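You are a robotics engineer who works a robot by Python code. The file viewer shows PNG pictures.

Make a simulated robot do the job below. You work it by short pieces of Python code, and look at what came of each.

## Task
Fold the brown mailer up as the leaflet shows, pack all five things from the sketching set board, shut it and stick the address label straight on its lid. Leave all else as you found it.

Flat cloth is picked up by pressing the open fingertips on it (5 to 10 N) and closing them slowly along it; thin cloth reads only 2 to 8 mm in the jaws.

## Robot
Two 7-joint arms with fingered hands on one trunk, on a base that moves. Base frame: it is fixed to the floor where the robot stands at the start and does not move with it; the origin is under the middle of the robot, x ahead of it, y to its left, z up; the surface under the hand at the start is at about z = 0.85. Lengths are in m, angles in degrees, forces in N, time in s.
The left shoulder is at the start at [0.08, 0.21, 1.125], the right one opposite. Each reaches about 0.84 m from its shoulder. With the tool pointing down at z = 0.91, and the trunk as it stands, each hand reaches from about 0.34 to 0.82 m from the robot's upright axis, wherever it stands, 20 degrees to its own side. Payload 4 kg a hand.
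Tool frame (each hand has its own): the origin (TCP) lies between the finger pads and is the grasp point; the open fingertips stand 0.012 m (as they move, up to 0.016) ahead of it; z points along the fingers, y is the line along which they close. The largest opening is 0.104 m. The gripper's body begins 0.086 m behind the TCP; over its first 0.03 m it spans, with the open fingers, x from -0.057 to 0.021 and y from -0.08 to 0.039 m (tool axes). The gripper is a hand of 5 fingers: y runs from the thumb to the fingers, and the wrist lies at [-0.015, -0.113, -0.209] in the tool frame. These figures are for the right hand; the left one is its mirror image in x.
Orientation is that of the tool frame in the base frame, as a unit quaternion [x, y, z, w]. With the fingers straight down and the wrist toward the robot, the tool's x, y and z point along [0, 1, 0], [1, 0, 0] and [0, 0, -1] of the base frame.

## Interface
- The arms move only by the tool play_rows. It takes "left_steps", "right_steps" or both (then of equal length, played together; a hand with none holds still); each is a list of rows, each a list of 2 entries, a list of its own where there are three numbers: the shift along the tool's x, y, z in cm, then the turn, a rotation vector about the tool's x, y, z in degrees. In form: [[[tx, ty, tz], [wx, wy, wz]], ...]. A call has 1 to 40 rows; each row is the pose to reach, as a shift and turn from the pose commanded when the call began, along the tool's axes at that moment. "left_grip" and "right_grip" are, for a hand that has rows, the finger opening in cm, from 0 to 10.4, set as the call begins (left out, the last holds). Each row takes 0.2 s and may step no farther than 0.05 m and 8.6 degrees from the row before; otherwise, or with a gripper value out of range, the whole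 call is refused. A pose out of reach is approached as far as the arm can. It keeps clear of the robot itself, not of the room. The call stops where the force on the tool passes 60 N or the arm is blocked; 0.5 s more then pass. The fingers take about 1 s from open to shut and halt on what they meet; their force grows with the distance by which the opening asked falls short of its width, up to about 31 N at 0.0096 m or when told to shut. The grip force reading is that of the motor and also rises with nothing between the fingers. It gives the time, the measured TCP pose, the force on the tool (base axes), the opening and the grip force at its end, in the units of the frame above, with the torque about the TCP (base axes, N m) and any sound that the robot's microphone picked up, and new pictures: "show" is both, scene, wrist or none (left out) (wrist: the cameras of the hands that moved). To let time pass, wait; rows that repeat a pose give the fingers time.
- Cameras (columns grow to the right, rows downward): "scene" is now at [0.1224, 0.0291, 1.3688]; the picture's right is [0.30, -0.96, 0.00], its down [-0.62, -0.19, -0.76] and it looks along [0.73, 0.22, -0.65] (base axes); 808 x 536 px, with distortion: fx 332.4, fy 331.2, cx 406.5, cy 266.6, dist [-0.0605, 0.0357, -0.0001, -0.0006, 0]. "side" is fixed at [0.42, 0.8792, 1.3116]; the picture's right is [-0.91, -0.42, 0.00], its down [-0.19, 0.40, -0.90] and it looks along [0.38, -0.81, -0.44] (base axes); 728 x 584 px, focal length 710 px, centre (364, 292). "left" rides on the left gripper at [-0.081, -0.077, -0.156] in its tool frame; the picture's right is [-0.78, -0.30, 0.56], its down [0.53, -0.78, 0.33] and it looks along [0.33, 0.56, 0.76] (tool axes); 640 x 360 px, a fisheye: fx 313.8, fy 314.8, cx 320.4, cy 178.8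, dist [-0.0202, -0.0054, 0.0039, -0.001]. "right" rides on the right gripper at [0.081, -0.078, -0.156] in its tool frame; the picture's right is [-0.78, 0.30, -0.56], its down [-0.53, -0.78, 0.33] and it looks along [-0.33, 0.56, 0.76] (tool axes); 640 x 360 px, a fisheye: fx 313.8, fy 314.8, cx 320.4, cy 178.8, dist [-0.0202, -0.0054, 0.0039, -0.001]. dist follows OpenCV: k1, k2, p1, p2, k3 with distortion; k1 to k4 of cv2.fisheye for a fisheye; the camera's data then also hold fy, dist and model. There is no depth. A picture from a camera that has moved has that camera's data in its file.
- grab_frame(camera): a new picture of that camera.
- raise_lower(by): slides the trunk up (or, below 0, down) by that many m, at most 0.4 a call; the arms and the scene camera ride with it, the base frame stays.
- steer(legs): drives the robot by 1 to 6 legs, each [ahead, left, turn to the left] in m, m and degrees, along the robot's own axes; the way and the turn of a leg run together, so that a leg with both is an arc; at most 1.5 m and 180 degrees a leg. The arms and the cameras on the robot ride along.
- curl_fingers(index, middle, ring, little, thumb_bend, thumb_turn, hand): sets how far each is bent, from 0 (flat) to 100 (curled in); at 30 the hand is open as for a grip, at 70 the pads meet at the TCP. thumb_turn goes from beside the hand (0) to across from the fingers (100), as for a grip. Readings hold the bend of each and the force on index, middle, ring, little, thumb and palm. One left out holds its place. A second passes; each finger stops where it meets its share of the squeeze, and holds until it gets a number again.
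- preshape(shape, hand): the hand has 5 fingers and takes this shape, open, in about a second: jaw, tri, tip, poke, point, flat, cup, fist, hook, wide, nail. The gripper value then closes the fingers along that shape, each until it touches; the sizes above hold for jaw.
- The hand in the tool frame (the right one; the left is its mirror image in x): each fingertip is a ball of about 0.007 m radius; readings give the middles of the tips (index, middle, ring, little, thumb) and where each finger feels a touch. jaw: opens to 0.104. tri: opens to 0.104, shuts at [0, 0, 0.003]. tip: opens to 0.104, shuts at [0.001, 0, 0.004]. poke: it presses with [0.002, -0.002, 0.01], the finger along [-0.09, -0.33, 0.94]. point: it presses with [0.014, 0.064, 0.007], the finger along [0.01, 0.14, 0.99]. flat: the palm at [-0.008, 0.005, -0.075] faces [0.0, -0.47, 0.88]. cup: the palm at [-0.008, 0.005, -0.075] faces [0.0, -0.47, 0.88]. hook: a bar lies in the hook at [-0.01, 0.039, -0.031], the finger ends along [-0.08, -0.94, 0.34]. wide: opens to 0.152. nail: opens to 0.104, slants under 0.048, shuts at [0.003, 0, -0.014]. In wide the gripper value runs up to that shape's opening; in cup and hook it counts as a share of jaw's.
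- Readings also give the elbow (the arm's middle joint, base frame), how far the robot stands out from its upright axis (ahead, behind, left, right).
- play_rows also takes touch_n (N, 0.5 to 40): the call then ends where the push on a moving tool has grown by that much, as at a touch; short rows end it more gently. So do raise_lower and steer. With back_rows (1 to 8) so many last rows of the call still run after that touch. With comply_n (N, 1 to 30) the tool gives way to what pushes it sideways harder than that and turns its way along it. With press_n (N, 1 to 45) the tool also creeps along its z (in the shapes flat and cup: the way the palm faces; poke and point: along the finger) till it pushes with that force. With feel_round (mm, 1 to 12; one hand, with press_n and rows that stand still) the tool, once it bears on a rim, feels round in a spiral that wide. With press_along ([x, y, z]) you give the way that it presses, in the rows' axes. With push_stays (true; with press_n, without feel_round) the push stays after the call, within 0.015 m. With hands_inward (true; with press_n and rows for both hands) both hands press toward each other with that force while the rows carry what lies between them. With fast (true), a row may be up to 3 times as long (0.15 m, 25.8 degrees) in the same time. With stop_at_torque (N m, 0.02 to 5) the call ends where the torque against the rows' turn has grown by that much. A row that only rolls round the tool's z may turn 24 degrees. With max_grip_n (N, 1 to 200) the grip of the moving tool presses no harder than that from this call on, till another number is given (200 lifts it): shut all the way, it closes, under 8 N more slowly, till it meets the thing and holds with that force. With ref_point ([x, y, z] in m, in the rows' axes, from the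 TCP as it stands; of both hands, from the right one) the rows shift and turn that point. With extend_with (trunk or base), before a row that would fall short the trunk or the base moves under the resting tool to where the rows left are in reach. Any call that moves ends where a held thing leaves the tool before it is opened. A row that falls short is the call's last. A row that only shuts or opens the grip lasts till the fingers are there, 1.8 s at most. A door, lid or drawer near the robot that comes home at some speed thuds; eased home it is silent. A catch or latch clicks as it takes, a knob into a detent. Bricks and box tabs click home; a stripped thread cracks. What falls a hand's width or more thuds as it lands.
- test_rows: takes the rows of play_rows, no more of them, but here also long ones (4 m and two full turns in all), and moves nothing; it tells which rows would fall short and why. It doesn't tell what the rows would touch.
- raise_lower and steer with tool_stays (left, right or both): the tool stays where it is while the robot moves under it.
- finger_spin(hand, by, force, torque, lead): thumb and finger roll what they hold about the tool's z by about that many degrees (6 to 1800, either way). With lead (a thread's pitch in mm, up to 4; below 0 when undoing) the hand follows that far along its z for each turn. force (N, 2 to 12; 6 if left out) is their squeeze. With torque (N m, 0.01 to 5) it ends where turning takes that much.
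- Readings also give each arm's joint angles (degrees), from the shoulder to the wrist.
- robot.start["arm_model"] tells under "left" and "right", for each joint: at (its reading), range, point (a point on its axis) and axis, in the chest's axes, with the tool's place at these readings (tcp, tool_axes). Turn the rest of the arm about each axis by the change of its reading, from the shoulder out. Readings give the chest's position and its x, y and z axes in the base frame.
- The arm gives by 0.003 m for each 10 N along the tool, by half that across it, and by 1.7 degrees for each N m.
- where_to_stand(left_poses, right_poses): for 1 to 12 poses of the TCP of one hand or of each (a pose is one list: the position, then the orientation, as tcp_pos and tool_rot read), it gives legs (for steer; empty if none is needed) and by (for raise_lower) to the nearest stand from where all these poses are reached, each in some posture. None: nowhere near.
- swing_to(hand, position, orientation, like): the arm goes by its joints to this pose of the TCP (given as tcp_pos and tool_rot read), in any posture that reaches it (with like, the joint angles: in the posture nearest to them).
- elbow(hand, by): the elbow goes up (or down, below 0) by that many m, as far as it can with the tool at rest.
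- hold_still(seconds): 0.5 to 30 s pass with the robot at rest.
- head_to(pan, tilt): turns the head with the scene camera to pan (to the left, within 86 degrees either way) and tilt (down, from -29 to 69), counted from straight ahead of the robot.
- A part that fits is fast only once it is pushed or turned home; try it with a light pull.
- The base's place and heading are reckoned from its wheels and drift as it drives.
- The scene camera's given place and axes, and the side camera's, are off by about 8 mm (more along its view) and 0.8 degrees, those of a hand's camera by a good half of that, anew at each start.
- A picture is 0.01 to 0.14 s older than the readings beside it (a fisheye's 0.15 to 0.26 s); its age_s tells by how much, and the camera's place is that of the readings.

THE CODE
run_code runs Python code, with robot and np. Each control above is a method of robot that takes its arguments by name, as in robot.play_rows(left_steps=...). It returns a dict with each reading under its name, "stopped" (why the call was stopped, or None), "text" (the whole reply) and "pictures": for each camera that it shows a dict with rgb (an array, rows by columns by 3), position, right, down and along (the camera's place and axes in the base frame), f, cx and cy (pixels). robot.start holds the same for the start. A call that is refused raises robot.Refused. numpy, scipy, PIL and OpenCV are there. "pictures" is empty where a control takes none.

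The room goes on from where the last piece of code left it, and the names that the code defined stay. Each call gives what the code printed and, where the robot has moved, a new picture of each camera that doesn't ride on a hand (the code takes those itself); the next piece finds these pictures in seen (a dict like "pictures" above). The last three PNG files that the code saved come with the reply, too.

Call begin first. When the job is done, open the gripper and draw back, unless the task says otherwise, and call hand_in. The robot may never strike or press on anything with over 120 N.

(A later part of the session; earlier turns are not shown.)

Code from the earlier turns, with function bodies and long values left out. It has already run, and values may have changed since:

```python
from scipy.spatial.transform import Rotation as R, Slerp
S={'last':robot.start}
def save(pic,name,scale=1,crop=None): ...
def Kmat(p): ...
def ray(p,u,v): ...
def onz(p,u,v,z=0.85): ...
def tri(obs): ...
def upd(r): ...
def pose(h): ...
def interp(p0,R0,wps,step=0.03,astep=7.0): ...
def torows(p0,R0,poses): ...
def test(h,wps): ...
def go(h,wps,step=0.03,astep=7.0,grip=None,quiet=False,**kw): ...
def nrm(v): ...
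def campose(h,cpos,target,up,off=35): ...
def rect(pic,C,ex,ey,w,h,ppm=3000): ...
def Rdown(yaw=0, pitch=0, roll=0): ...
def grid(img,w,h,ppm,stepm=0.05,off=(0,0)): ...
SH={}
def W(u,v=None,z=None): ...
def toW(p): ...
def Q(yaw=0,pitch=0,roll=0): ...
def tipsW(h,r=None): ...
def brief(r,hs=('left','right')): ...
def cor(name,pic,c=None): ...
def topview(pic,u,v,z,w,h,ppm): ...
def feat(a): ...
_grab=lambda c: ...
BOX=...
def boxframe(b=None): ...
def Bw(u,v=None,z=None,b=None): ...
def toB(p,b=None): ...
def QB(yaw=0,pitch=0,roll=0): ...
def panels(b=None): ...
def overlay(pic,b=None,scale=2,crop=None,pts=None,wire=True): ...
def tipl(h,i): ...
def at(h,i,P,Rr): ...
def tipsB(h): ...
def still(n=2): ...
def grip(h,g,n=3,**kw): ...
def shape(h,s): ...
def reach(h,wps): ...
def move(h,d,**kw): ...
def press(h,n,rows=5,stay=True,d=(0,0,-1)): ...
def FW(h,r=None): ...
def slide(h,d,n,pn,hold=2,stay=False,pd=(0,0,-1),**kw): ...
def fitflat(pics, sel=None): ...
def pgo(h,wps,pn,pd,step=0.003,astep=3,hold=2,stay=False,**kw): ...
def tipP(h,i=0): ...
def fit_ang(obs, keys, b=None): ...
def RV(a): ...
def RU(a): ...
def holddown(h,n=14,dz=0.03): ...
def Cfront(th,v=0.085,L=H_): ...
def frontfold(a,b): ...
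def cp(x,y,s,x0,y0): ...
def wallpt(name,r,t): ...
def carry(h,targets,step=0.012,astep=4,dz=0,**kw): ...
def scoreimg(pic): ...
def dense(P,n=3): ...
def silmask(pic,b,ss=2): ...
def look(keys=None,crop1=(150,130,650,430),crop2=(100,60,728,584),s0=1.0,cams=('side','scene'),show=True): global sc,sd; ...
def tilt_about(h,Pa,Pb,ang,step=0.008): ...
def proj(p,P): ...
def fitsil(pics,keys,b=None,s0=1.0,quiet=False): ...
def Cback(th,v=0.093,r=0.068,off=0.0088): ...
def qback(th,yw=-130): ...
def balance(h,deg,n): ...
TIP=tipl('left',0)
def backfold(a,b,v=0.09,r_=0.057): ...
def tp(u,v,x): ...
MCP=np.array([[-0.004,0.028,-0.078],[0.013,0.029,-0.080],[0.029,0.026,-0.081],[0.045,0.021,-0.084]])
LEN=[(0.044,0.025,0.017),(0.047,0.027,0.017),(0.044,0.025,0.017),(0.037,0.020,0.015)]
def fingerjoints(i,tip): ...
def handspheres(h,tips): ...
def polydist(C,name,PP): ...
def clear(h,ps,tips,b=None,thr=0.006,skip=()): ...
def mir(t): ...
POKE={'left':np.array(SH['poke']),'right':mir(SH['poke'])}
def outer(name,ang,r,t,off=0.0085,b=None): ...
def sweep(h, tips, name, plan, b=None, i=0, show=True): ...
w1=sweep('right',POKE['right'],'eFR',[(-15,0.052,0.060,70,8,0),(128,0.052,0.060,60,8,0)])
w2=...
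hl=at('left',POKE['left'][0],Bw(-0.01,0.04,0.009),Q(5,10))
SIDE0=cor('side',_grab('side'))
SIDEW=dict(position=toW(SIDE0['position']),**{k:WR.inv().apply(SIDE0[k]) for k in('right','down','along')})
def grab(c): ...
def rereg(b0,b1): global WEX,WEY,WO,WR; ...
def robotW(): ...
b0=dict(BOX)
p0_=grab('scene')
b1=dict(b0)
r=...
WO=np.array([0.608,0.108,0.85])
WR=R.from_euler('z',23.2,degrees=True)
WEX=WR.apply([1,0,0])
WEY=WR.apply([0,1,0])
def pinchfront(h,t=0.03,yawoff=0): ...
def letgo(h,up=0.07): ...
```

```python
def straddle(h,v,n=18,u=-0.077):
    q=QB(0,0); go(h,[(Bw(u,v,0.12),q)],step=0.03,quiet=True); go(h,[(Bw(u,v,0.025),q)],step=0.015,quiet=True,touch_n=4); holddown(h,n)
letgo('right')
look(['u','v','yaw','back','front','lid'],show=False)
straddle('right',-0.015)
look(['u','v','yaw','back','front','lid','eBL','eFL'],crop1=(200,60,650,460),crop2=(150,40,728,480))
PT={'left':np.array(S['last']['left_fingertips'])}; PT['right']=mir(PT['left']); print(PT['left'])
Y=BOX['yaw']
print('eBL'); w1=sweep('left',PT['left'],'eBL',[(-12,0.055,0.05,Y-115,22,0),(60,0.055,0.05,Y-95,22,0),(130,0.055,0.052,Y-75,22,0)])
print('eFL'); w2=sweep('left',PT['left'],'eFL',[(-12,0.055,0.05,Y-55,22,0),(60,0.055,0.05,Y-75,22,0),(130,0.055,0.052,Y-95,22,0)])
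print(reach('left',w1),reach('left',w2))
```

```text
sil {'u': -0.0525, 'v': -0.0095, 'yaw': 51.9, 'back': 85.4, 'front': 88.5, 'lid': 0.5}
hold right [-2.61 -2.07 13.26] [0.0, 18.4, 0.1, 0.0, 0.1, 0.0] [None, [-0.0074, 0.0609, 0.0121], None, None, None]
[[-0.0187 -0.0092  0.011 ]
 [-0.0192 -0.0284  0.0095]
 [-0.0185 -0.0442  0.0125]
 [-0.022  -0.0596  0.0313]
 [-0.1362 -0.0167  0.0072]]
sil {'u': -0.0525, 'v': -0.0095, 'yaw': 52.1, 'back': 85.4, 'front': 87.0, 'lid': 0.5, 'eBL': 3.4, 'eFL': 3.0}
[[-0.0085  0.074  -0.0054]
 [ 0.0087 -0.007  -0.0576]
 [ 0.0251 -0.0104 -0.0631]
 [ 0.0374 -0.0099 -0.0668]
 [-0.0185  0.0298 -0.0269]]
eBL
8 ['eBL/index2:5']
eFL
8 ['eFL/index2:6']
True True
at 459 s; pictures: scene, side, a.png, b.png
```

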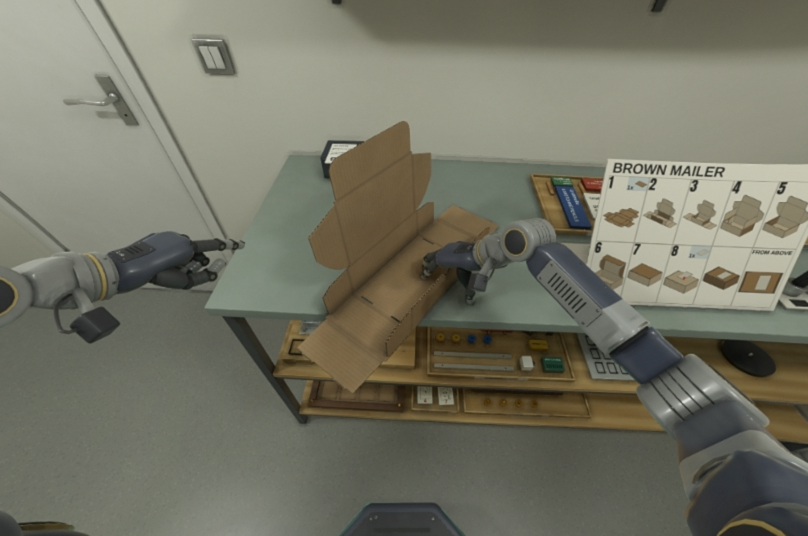

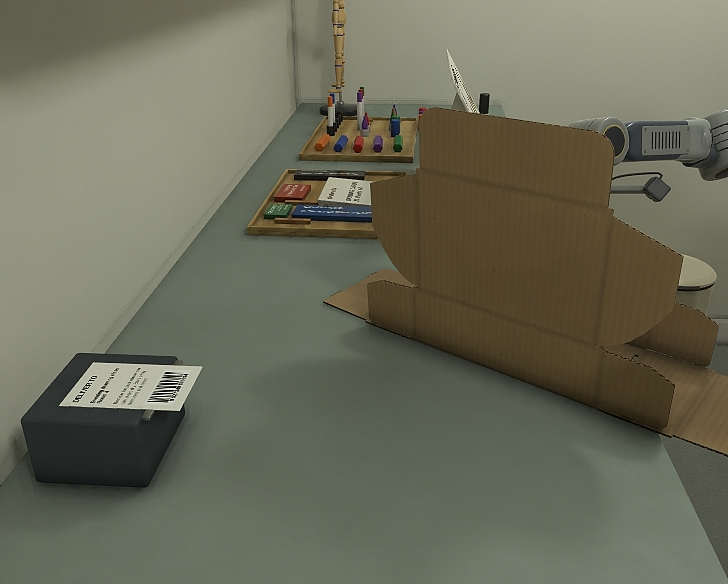

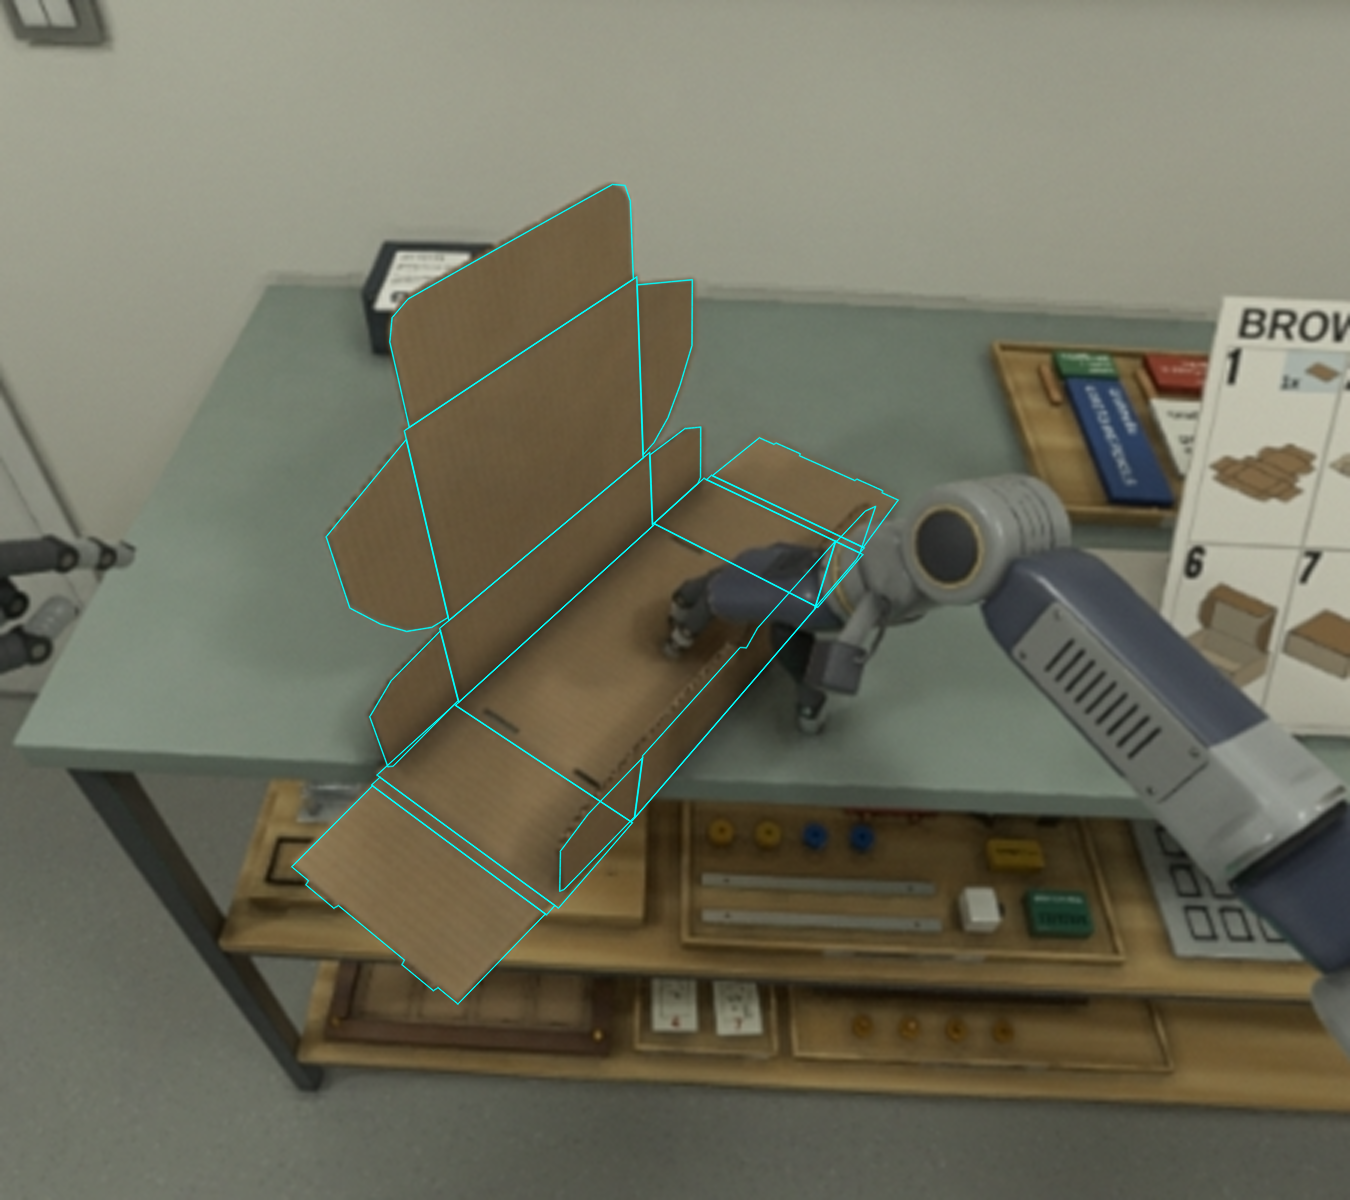

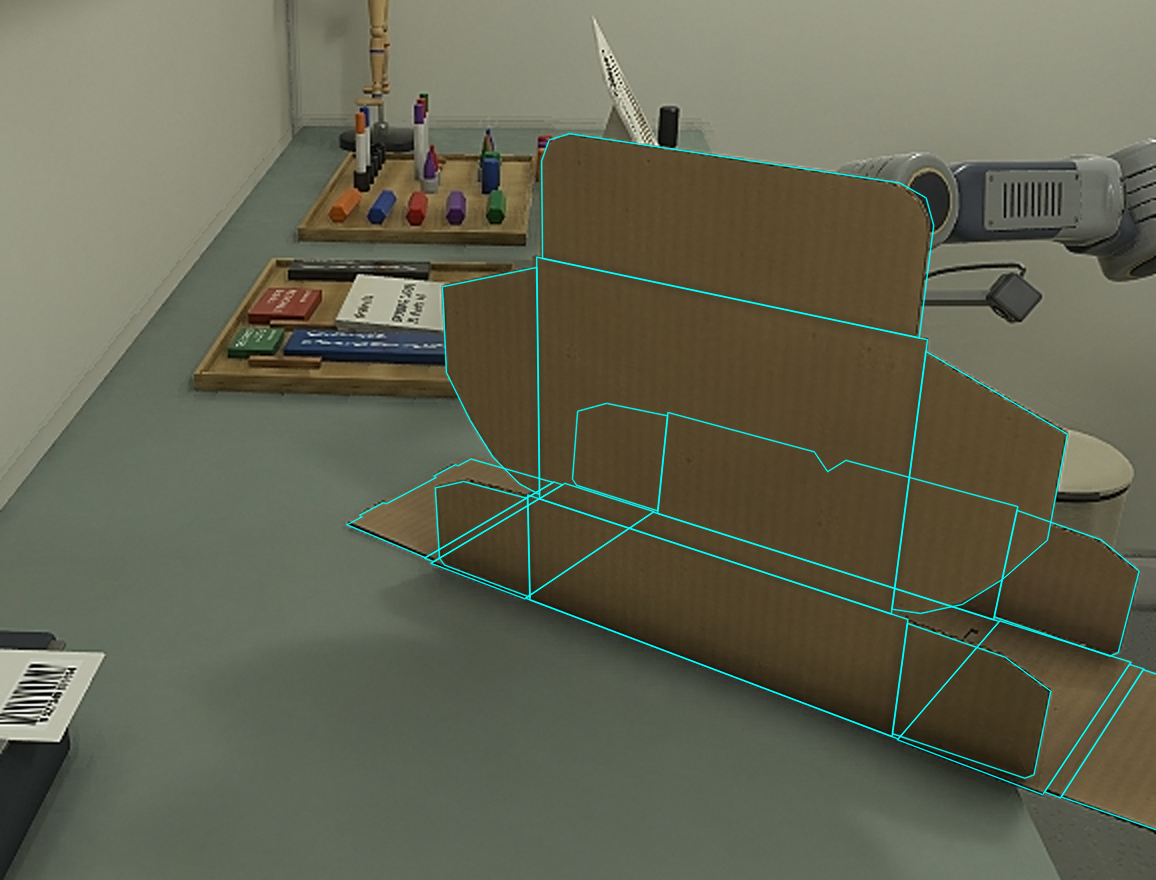

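```python
BOX.update(front=91,back=86,eBL=0,eFL=0)
def runsweep(h,wps,chunk=5,lim=9):
    for k in range(0,len(wps),chunk):
        r=go(h,wps[k:k+chunk],step=0.008,astep=4,quiet=True); st=r['stopped']
        r=upd(robot.play_rows(**{h+'_steps':still(2)})); F=FW(h)
        print(min(k+chunk,len(wps)),'/',len(wps),tipsB(h)[0],F,r[h+'_finger forces'],st or '',[l for l in r['text'].split('\n') if 'sound' in l or 'heard' in l])
        if st or np.linalg.norm(F)>lim: print('ABORT'); return False
    return True
Y=BOX['yaw']
w1=sweep('left',PT['left'],'eBL',[(-12,0.055,0.05,Y-115,22,0),(60,0.055,0.05,Y-95,22,0),(131,0.055,0.052,Y-75,22,0)],show=False)
p,q=w1[0]; back=-nrm(q.apply([0,1,0])*[1,1,0])
go('left',[(p+0.09*back+[0,0,0.03],q),(p+0.04*back,q),(p,q)],step=0.025,quiet=True)
ok=runsweep('left',w1)
a1=overlay(grab('scene'),{**BOX,'eBL':128},scale=4,crop=(280,220,480,400))
if ok:
    go('left',w1[::-1][1:10],step=0.012,quiet=True)
    p,q=pose('left'); go('left',[(p+Bw(0,0.08,0.03)-Bw(0,0,0),q)],quiet=True)
    upd(robot.hold_still(seconds=1.5))
BOX['eBL']=88; sc=grab('scene'); sd=grab('side')
save(np.hstack([a1,overlay(sc,scale=4,crop=(280,220,480,400))]),'a'); save(overlay(grab('left'),scale=2),'b')
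```

```text
5 / 22 [0.078  0.1761 0.0483] [0.23 0.77 0.29] [0.7, 0.1, 0.1, 0.0, 0.0, 0.0]  []
10 / 22 [0.0596 0.1695 0.0486] [-1.57  8.11  1.59] [7.8, 0.0, 0.0, 0.0, 0.0, 0.1]  []
15 / 22 [0.0402 0.1402 0.0523] [-3.84 13.21  4.96] [11.7, 0.0, 0.0, 0.0, 0.1, 0.0]  []
ABORT
at 473 s; pictures: scene, side, a.png, b.png
```

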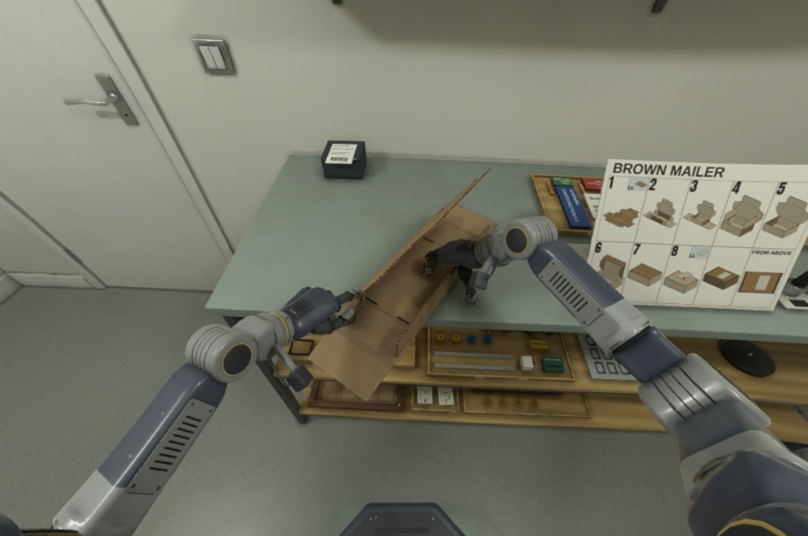

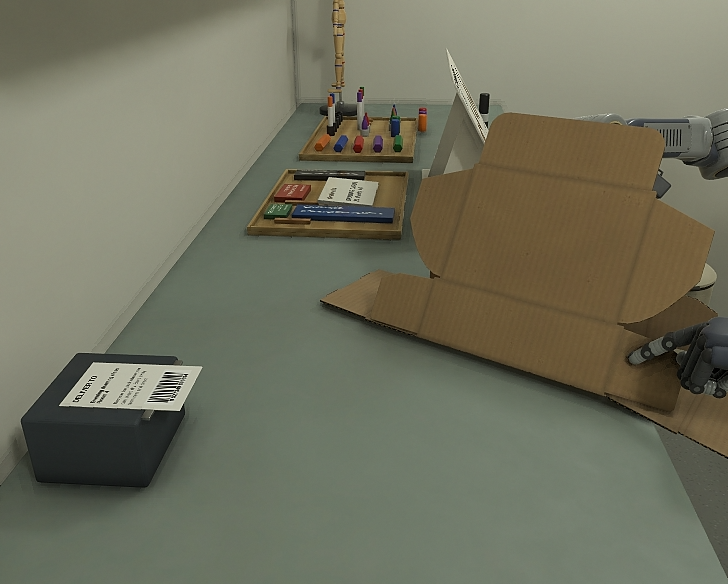

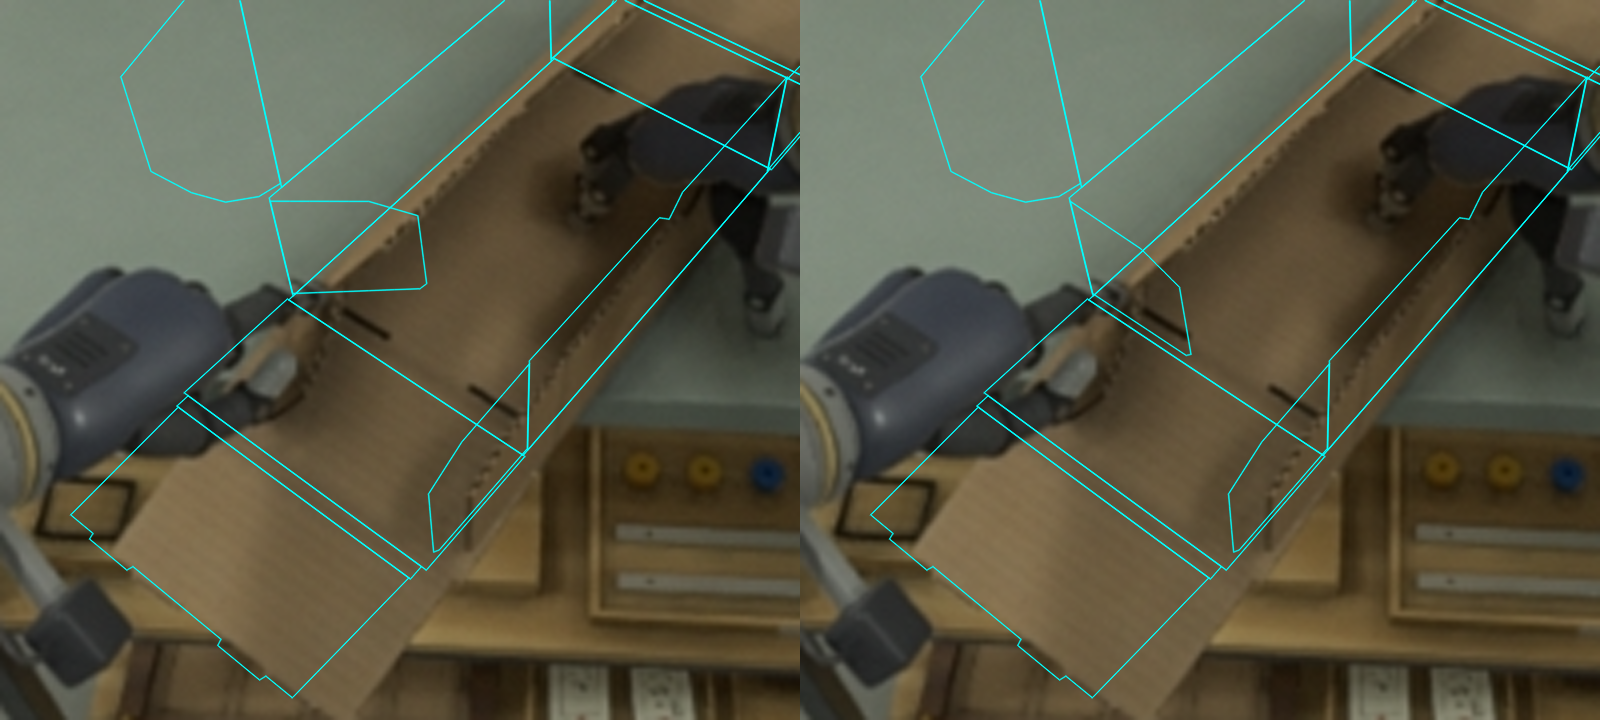

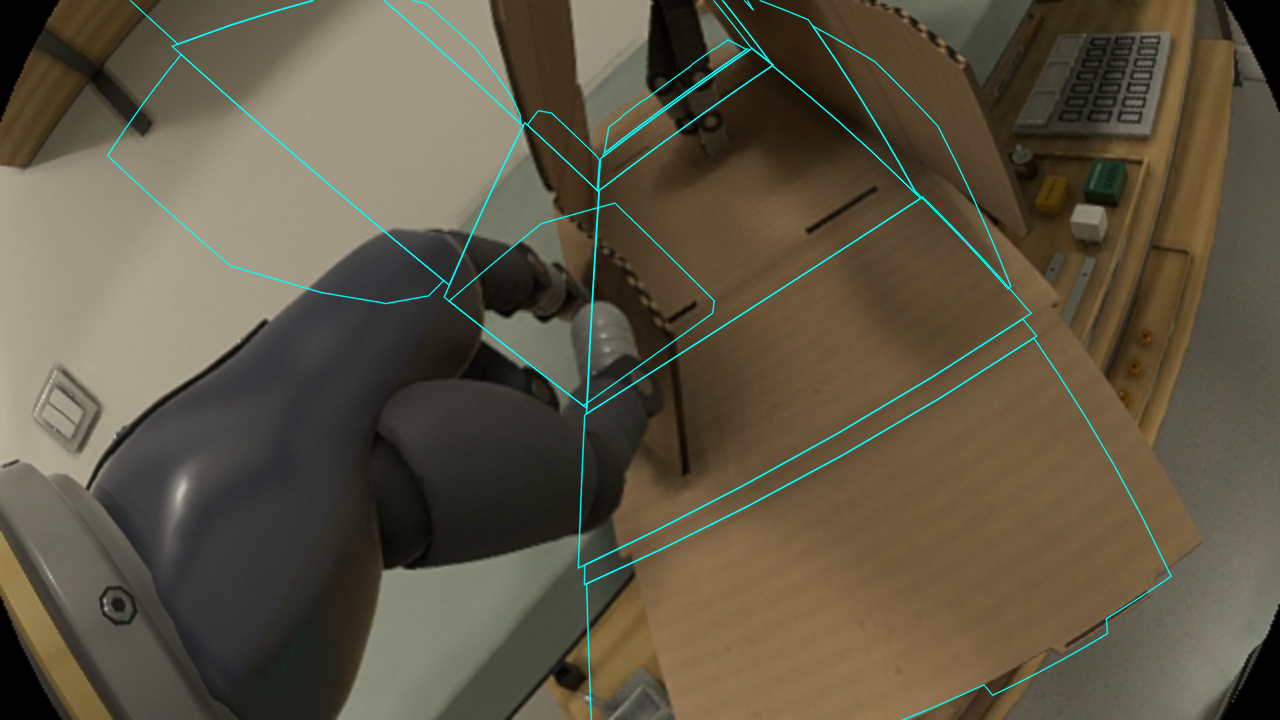

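```python
go('left',w1[:14][::-1],step=0.012,quiet=True)
p,q=pose('left'); go('left',[(p+0.06*back,q)],quiet=True)
upd(robot.hold_still(seconds=2))
BOX.update(eBL=5,yaw=56)
look(['u','v','yaw','back','lid'],s0=2,show=False); fitsil([sd,sc,grab('left')],['u','v','yaw','back','lid','eBL','sL'])
save(overlay(sc,scale=3,crop=(250,100,550,420)),'a'); save(overlay(sd,scale=2,crop=(250,40,728,480)),'b'); save(overlay(grab('left'),scale=2),'c')
```

```text
sil {'u': -0.0615, 'v': -0.0225, 'yaw': 62.6, 'back': 89.0, 'lid': 0.5}
sil {'u': -0.06, 'v': -0.0205, 'yaw': 62.6, 'back': 90.5, 'lid': -1.0, 'eBL': 8.8, 'sL': -2.6}
at 483 s; pictures: scene, side, a.png, b.png, c.png
```

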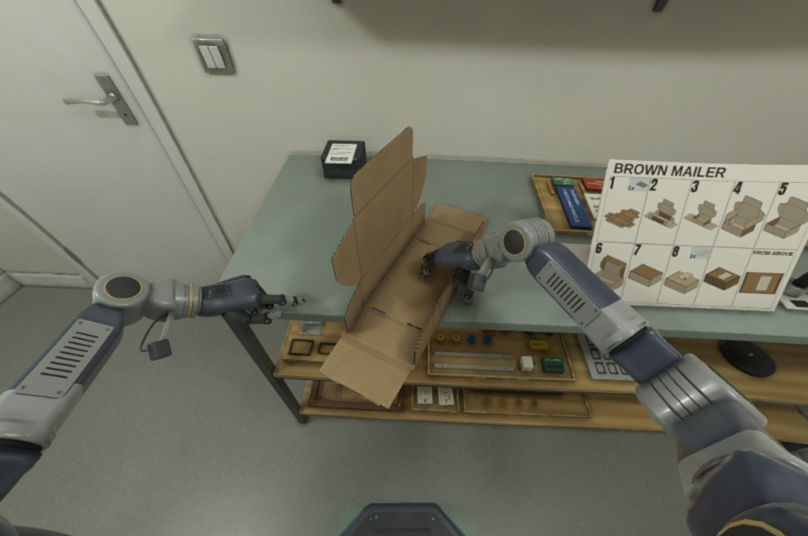

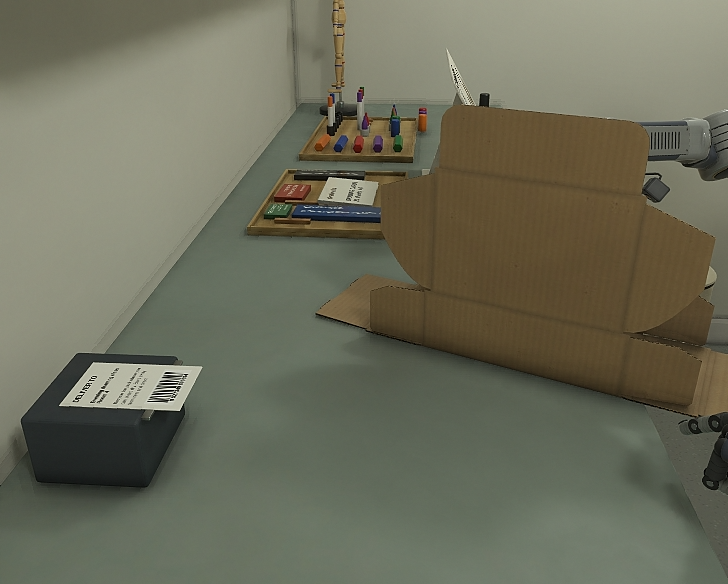

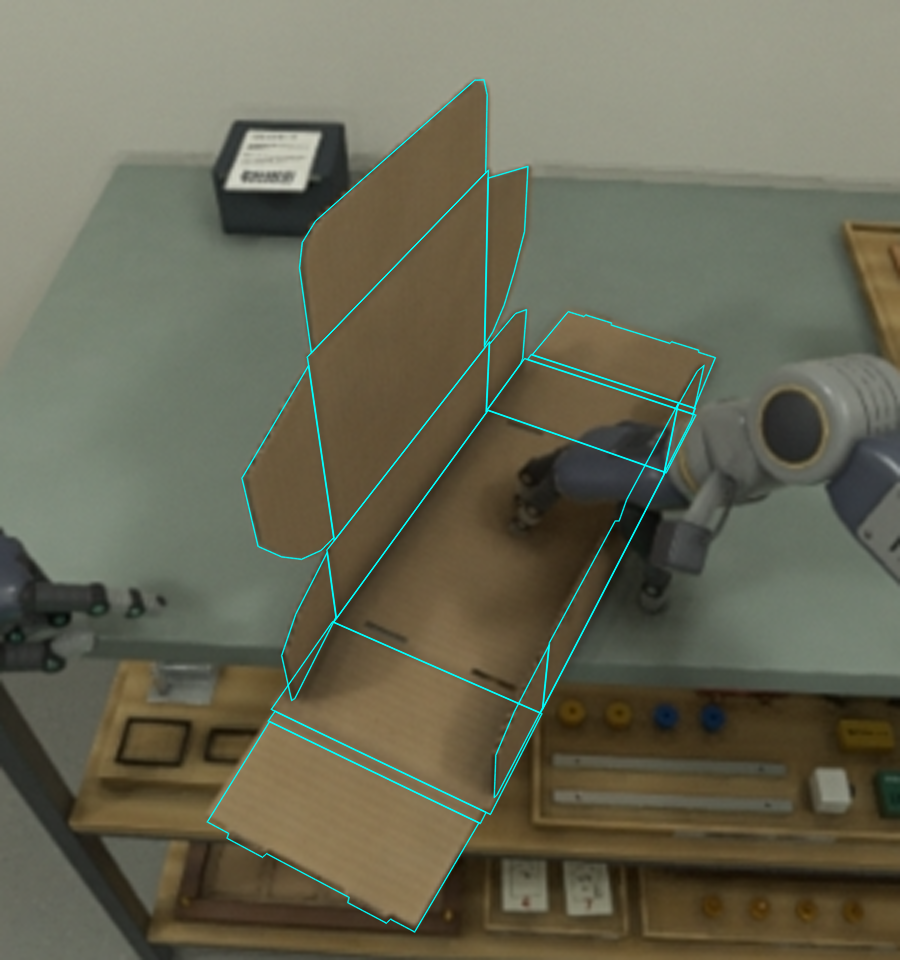

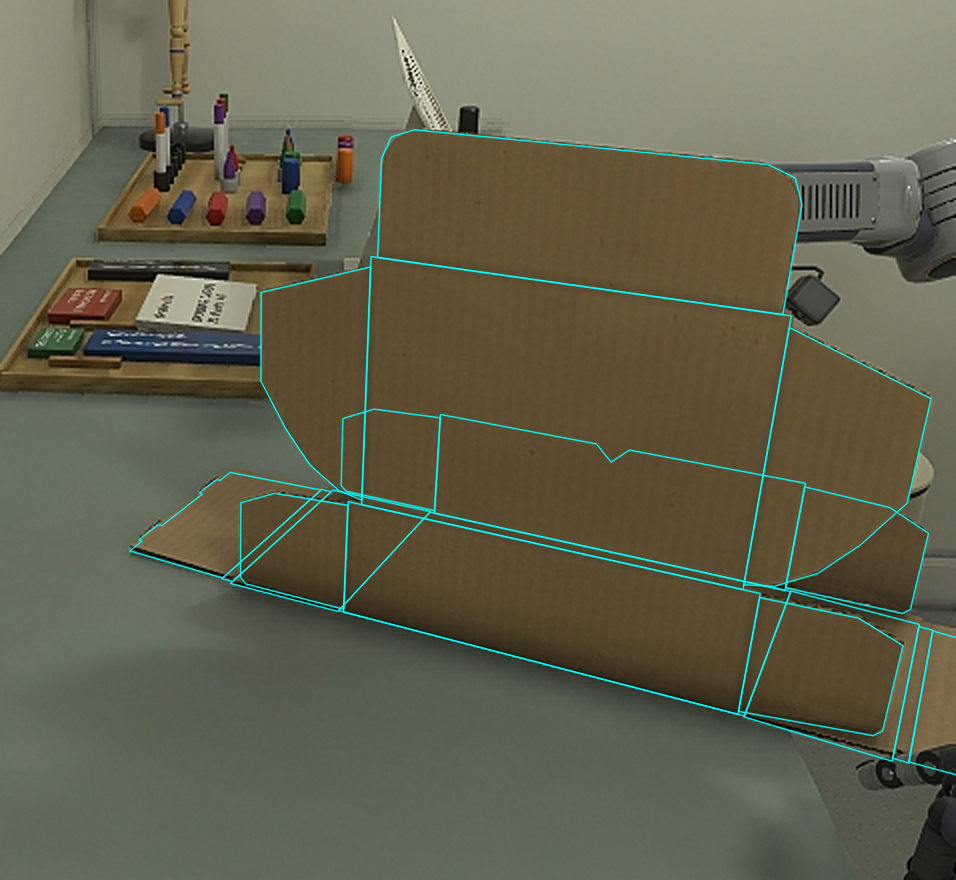

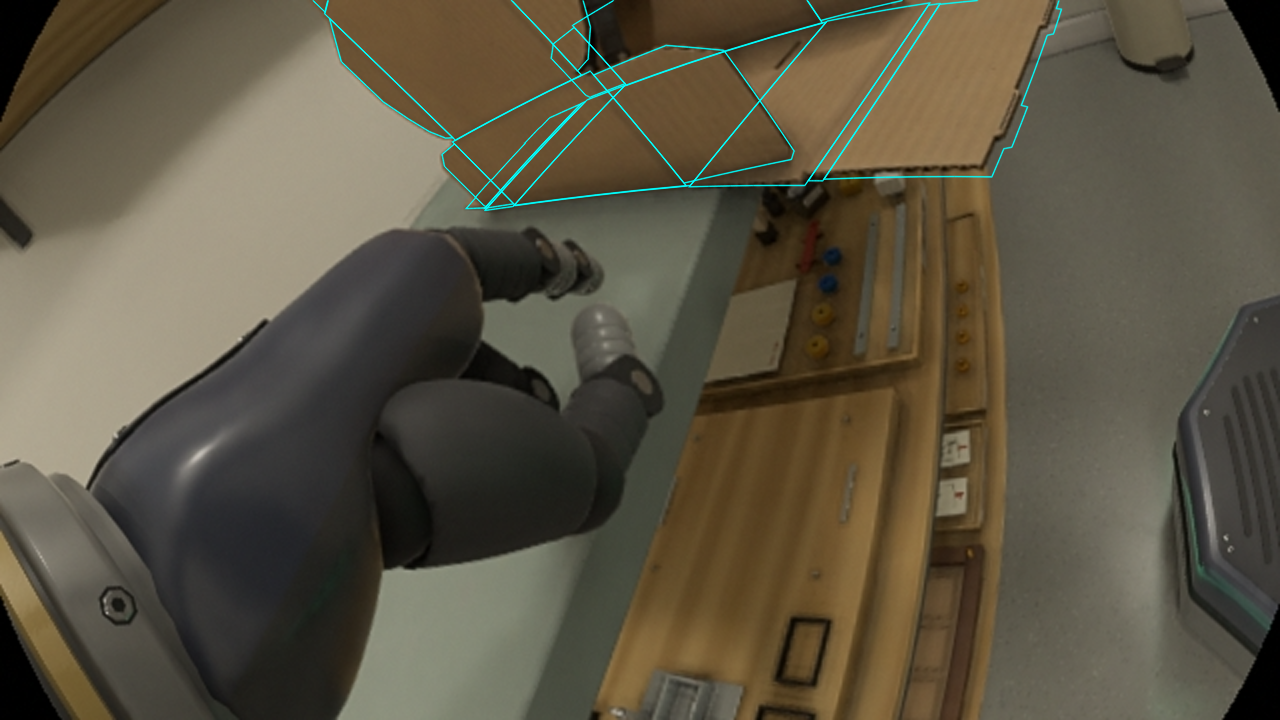

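```python
BOX.update(sL=0,lid=0,back=90)
Y=BOX['yaw']
w1=sweep('left',PT['left'],'eBL',[(-8,0.060,0.013,Y-125,10,0),(60,0.058,0.014,Y-100,10,0),(131,0.056,0.018,Y-80,10,0)])
p,q=w1[0]; back=-nrm(q.apply([0,1,0])*[1,1,0])
if reach('left',[(p+0.04*back+[0,0,0.01],q)]+w1):
    go('left',[(p+0.04*back+[0,0,0.01],q),(p,q)],step=0.02,quiet=True)
    ok=runsweep('left',w1,chunk=3,lim=5)
    save(overlay(grab('scene'),{**BOX,'eBL':128},scale=4,crop=(280,220,480,400)),'a'); save(grab('left'),'b',2)
```

```text
6 ['sL/index3:5']
13 ['sL/index3:5']
20 ['sL/index3:5']
27 ['sL/index3:5']
34 ['sL/index3:5']
41 ['sL/index3:5']
48 ['sL/index3:5']
55 ['sL/index3:5']
62 ['sL/index3:6']
68 ['sL/index3:6']
3 / 21 [0.0835 0.1812 0.0136] [ 0.23  0.37 -0.19] [0.0, 0.0, 0.0, 0.0, 0.0, 0.0]  []
6 / 21 [0.0596 0.1779 0.0094] [0.42 0.8  0.24] [0.7, 0.0, 0.0, 0.0, 0.0, 0.0]  []
9 / 21 [0.0424 0.1676 0.0133] [-0.47  1.06  0.09] [1.0, 0.0, 0.1, 0.0, 0.1, 0.0]  []
12 / 21 [0.0311 0.1512 0.0138] [-0.61  0.87  0.  ] [0.7, 0.1, 0.0, 0.1, 0.1, 0.0]  []
15 / 21 [0.0224 0.1303 0.0127] [-0.52  0.23  0.39] [0.6, 0.0, 0.0, 0.0, 0.1, 0.1]  []
18 / 21 [0.0258 0.1135 0.014 ] [-0.79  0.1  -0.23] [0.8, 0.0, 0.0, 0.0, 0.0, 0.0]  []
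21 / 21 [0.0303 0.0917 0.018 ] [-1.26 -0.12  0.06] [0.9, 0.0, 0.0, 0.1, 0.0, 0.0]  []
at 504 s; pictures: scene, side, a.png, b.png
```

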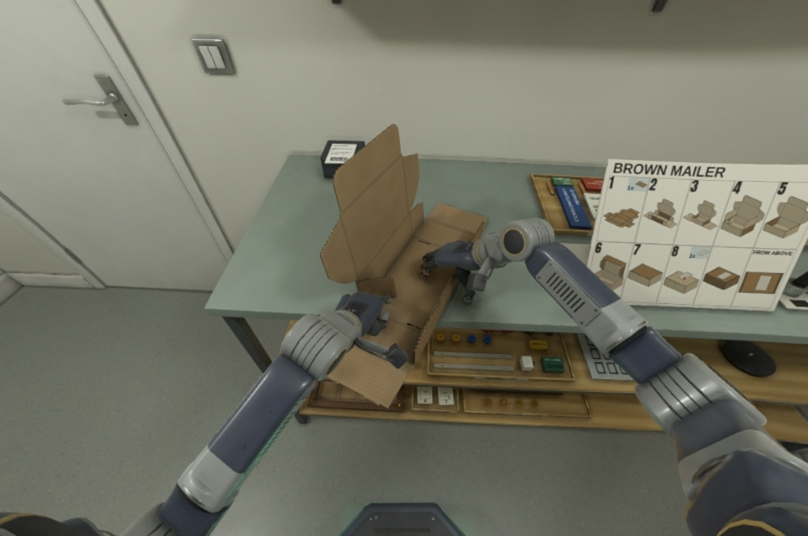

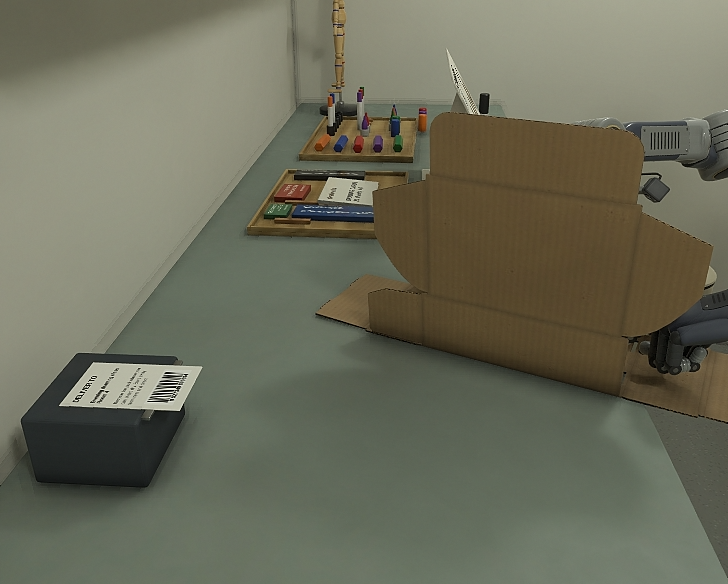

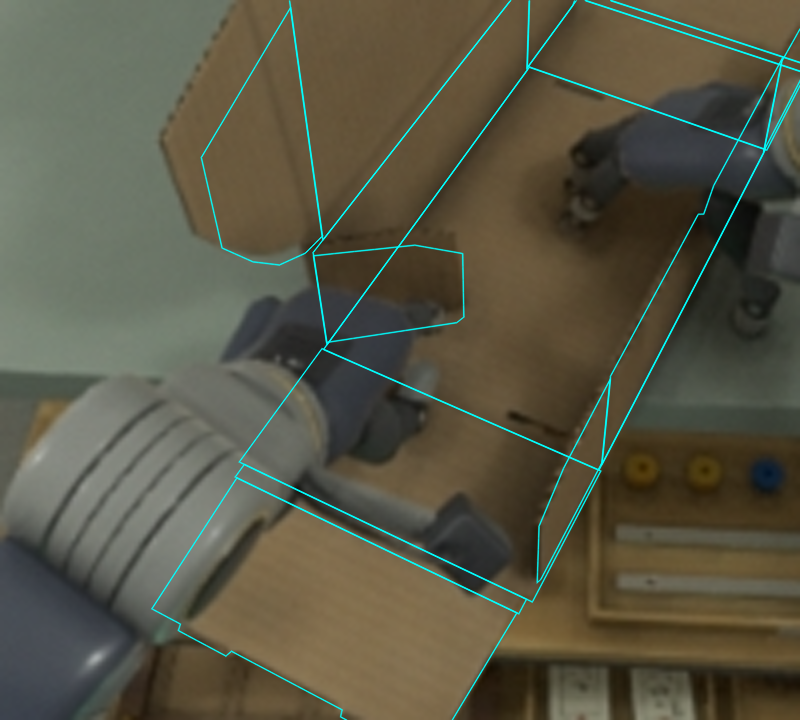

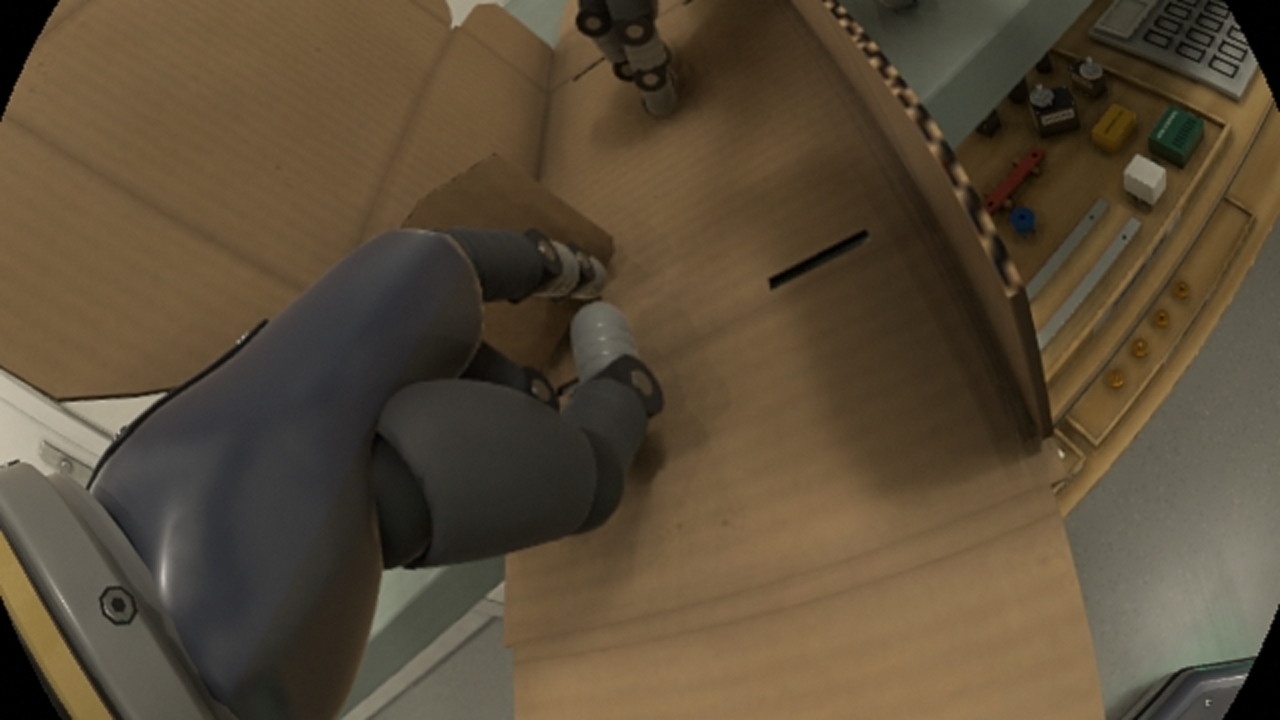

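```python
go('left',w1[::-1][1:10],step=0.012,quiet=True)
p,q=pose('left'); go('left',[(p+Bw(0,0.05,0.05)-Bw(0,0,0),q)],quiet=True)
upd(robot.hold_still(seconds=1.5))
BOX['eBL']=90; look(['back','lid'],show=False); lf=grab('left')
save(overlay(sc,scale=5,crop=(300,220,480,380)),'a'); save(overlay(lf,scale=2),'b')
```

```text
sil {'back': 84.0, 'lid': 0.4}
at 511 s; pictures: scene, side, a.png, b.png
```

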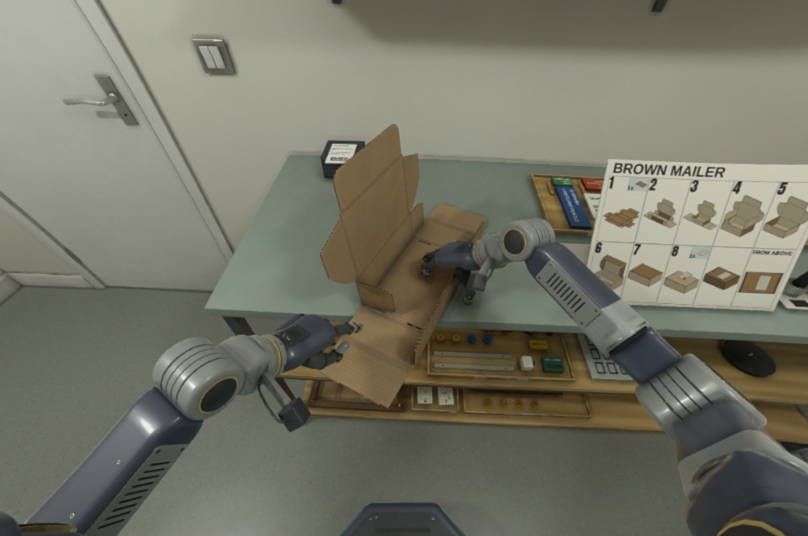

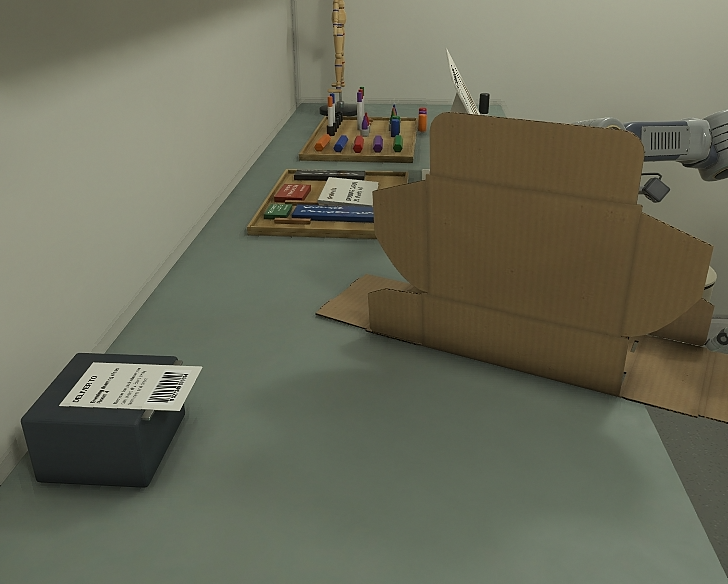

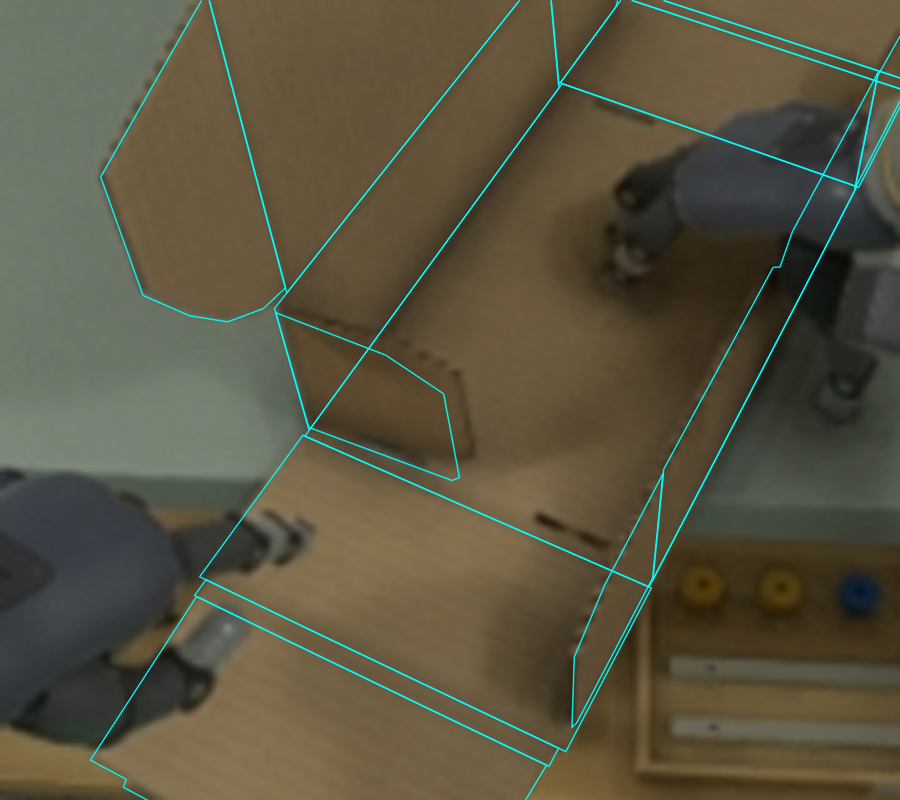

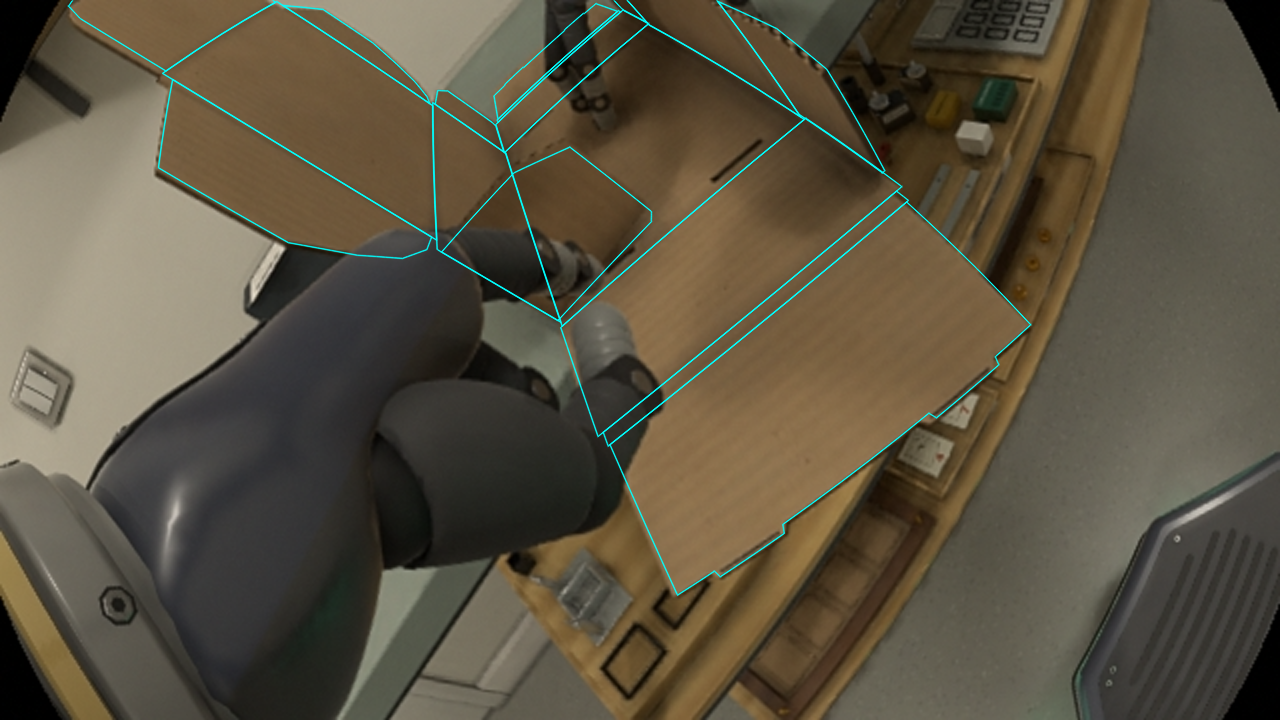

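```python
BOX.update(eBL=100,back=85,front=91)
w2=sweep('left',PT['left'],'eFL',[(-10,0.060,0.013,Y-55,10,0),(60,0.058,0.015,Y-72,10,0),(117,0.056,0.018,Y-85,10,0)],show=False)
p,q=w2[0]; back=-nrm(q.apply([0,1,0])*[1,1,0])
pre=[(p+0.05*back+[0,0,0.10],q),(p+0.03*back+[0,0,0.005],q),(p,q)]
for w in interp(*pose('left'),pre,0.02)+w2[-6:]:
    c=clear('left',w,PT['left'],thr=0.004,skip=[('eFL',n) for n in('index3',)]); 
    if c: print(c)
if reach('left',pre+w2):
    go('left',pre,step=0.02,quiet=True)
    ok=runsweep('left',w2,chunk=3,lim=5)
    if ok:
        go('left',w2[::-1][1:8],step=0.012,quiet=True)
        p,q=pose('left'); go('left',[(p+Bw(0.03,0.05,0.05)-Bw(0,0,0),q)],quiet=True)
        upd(robot.hold_still(seconds=1.5))
    BOX['eFL']=87; look(['u','v','yaw','back','lid'],show=False); lf=grab('left')
    save(overlay(sc,scale=5,crop=(300,220,480,380)),'a'); save(overlay(lf,scale=2),'b')
```

```text
3 / 20 [-0.0832  0.1831  0.0104] [-0.11 -0.73 -0.24] [0.5, 0.0, 0.1, 0.0, 0.0, 0.0]  []
6 / 20 [-0.066   0.1785  0.0124] [-0.81 -0.64  0.16] [1.1, 0.1, 0.0, 0.0, 0.0, 0.0]  []
9 / 20 [-0.044   0.1696  0.012 ] [-0.38 -0.13  0.17] [0.9, 0.0, 0.0, 0.1, 0.1, 0.0]  []
12 / 20 [-0.0337  0.156   0.0128] [-0.85  0.22 -0.31] [0.8, 0.0, 0.0, 0.0, 0.1, 0.0]  []
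15 / 20 [-0.0235  0.139   0.0128] [-1.37 -0.11 -0.05] [0.8, 0.0, 0.0, 0.0, 0.0, 0.1]  []
18 / 20 [-0.0238  0.1156  0.0137] [-0.4   0.93 -0.32] [0.8, 0.0, 0.0, 0.0, 0.1, 0.1]  []
20 / 20 [-0.0266  0.106   0.0155] [-0.2   0.25 -0.24] [0.8, 0.1, 0.0, 0.1, 0.0, 0.1]  []
sil {'u': -0.0605, 'v': -0.022, 'yaw': 62.8, 'back': 83.5, 'lid': 0.4}
at 539 s; pictures: scene, side, a.png, b.png
```

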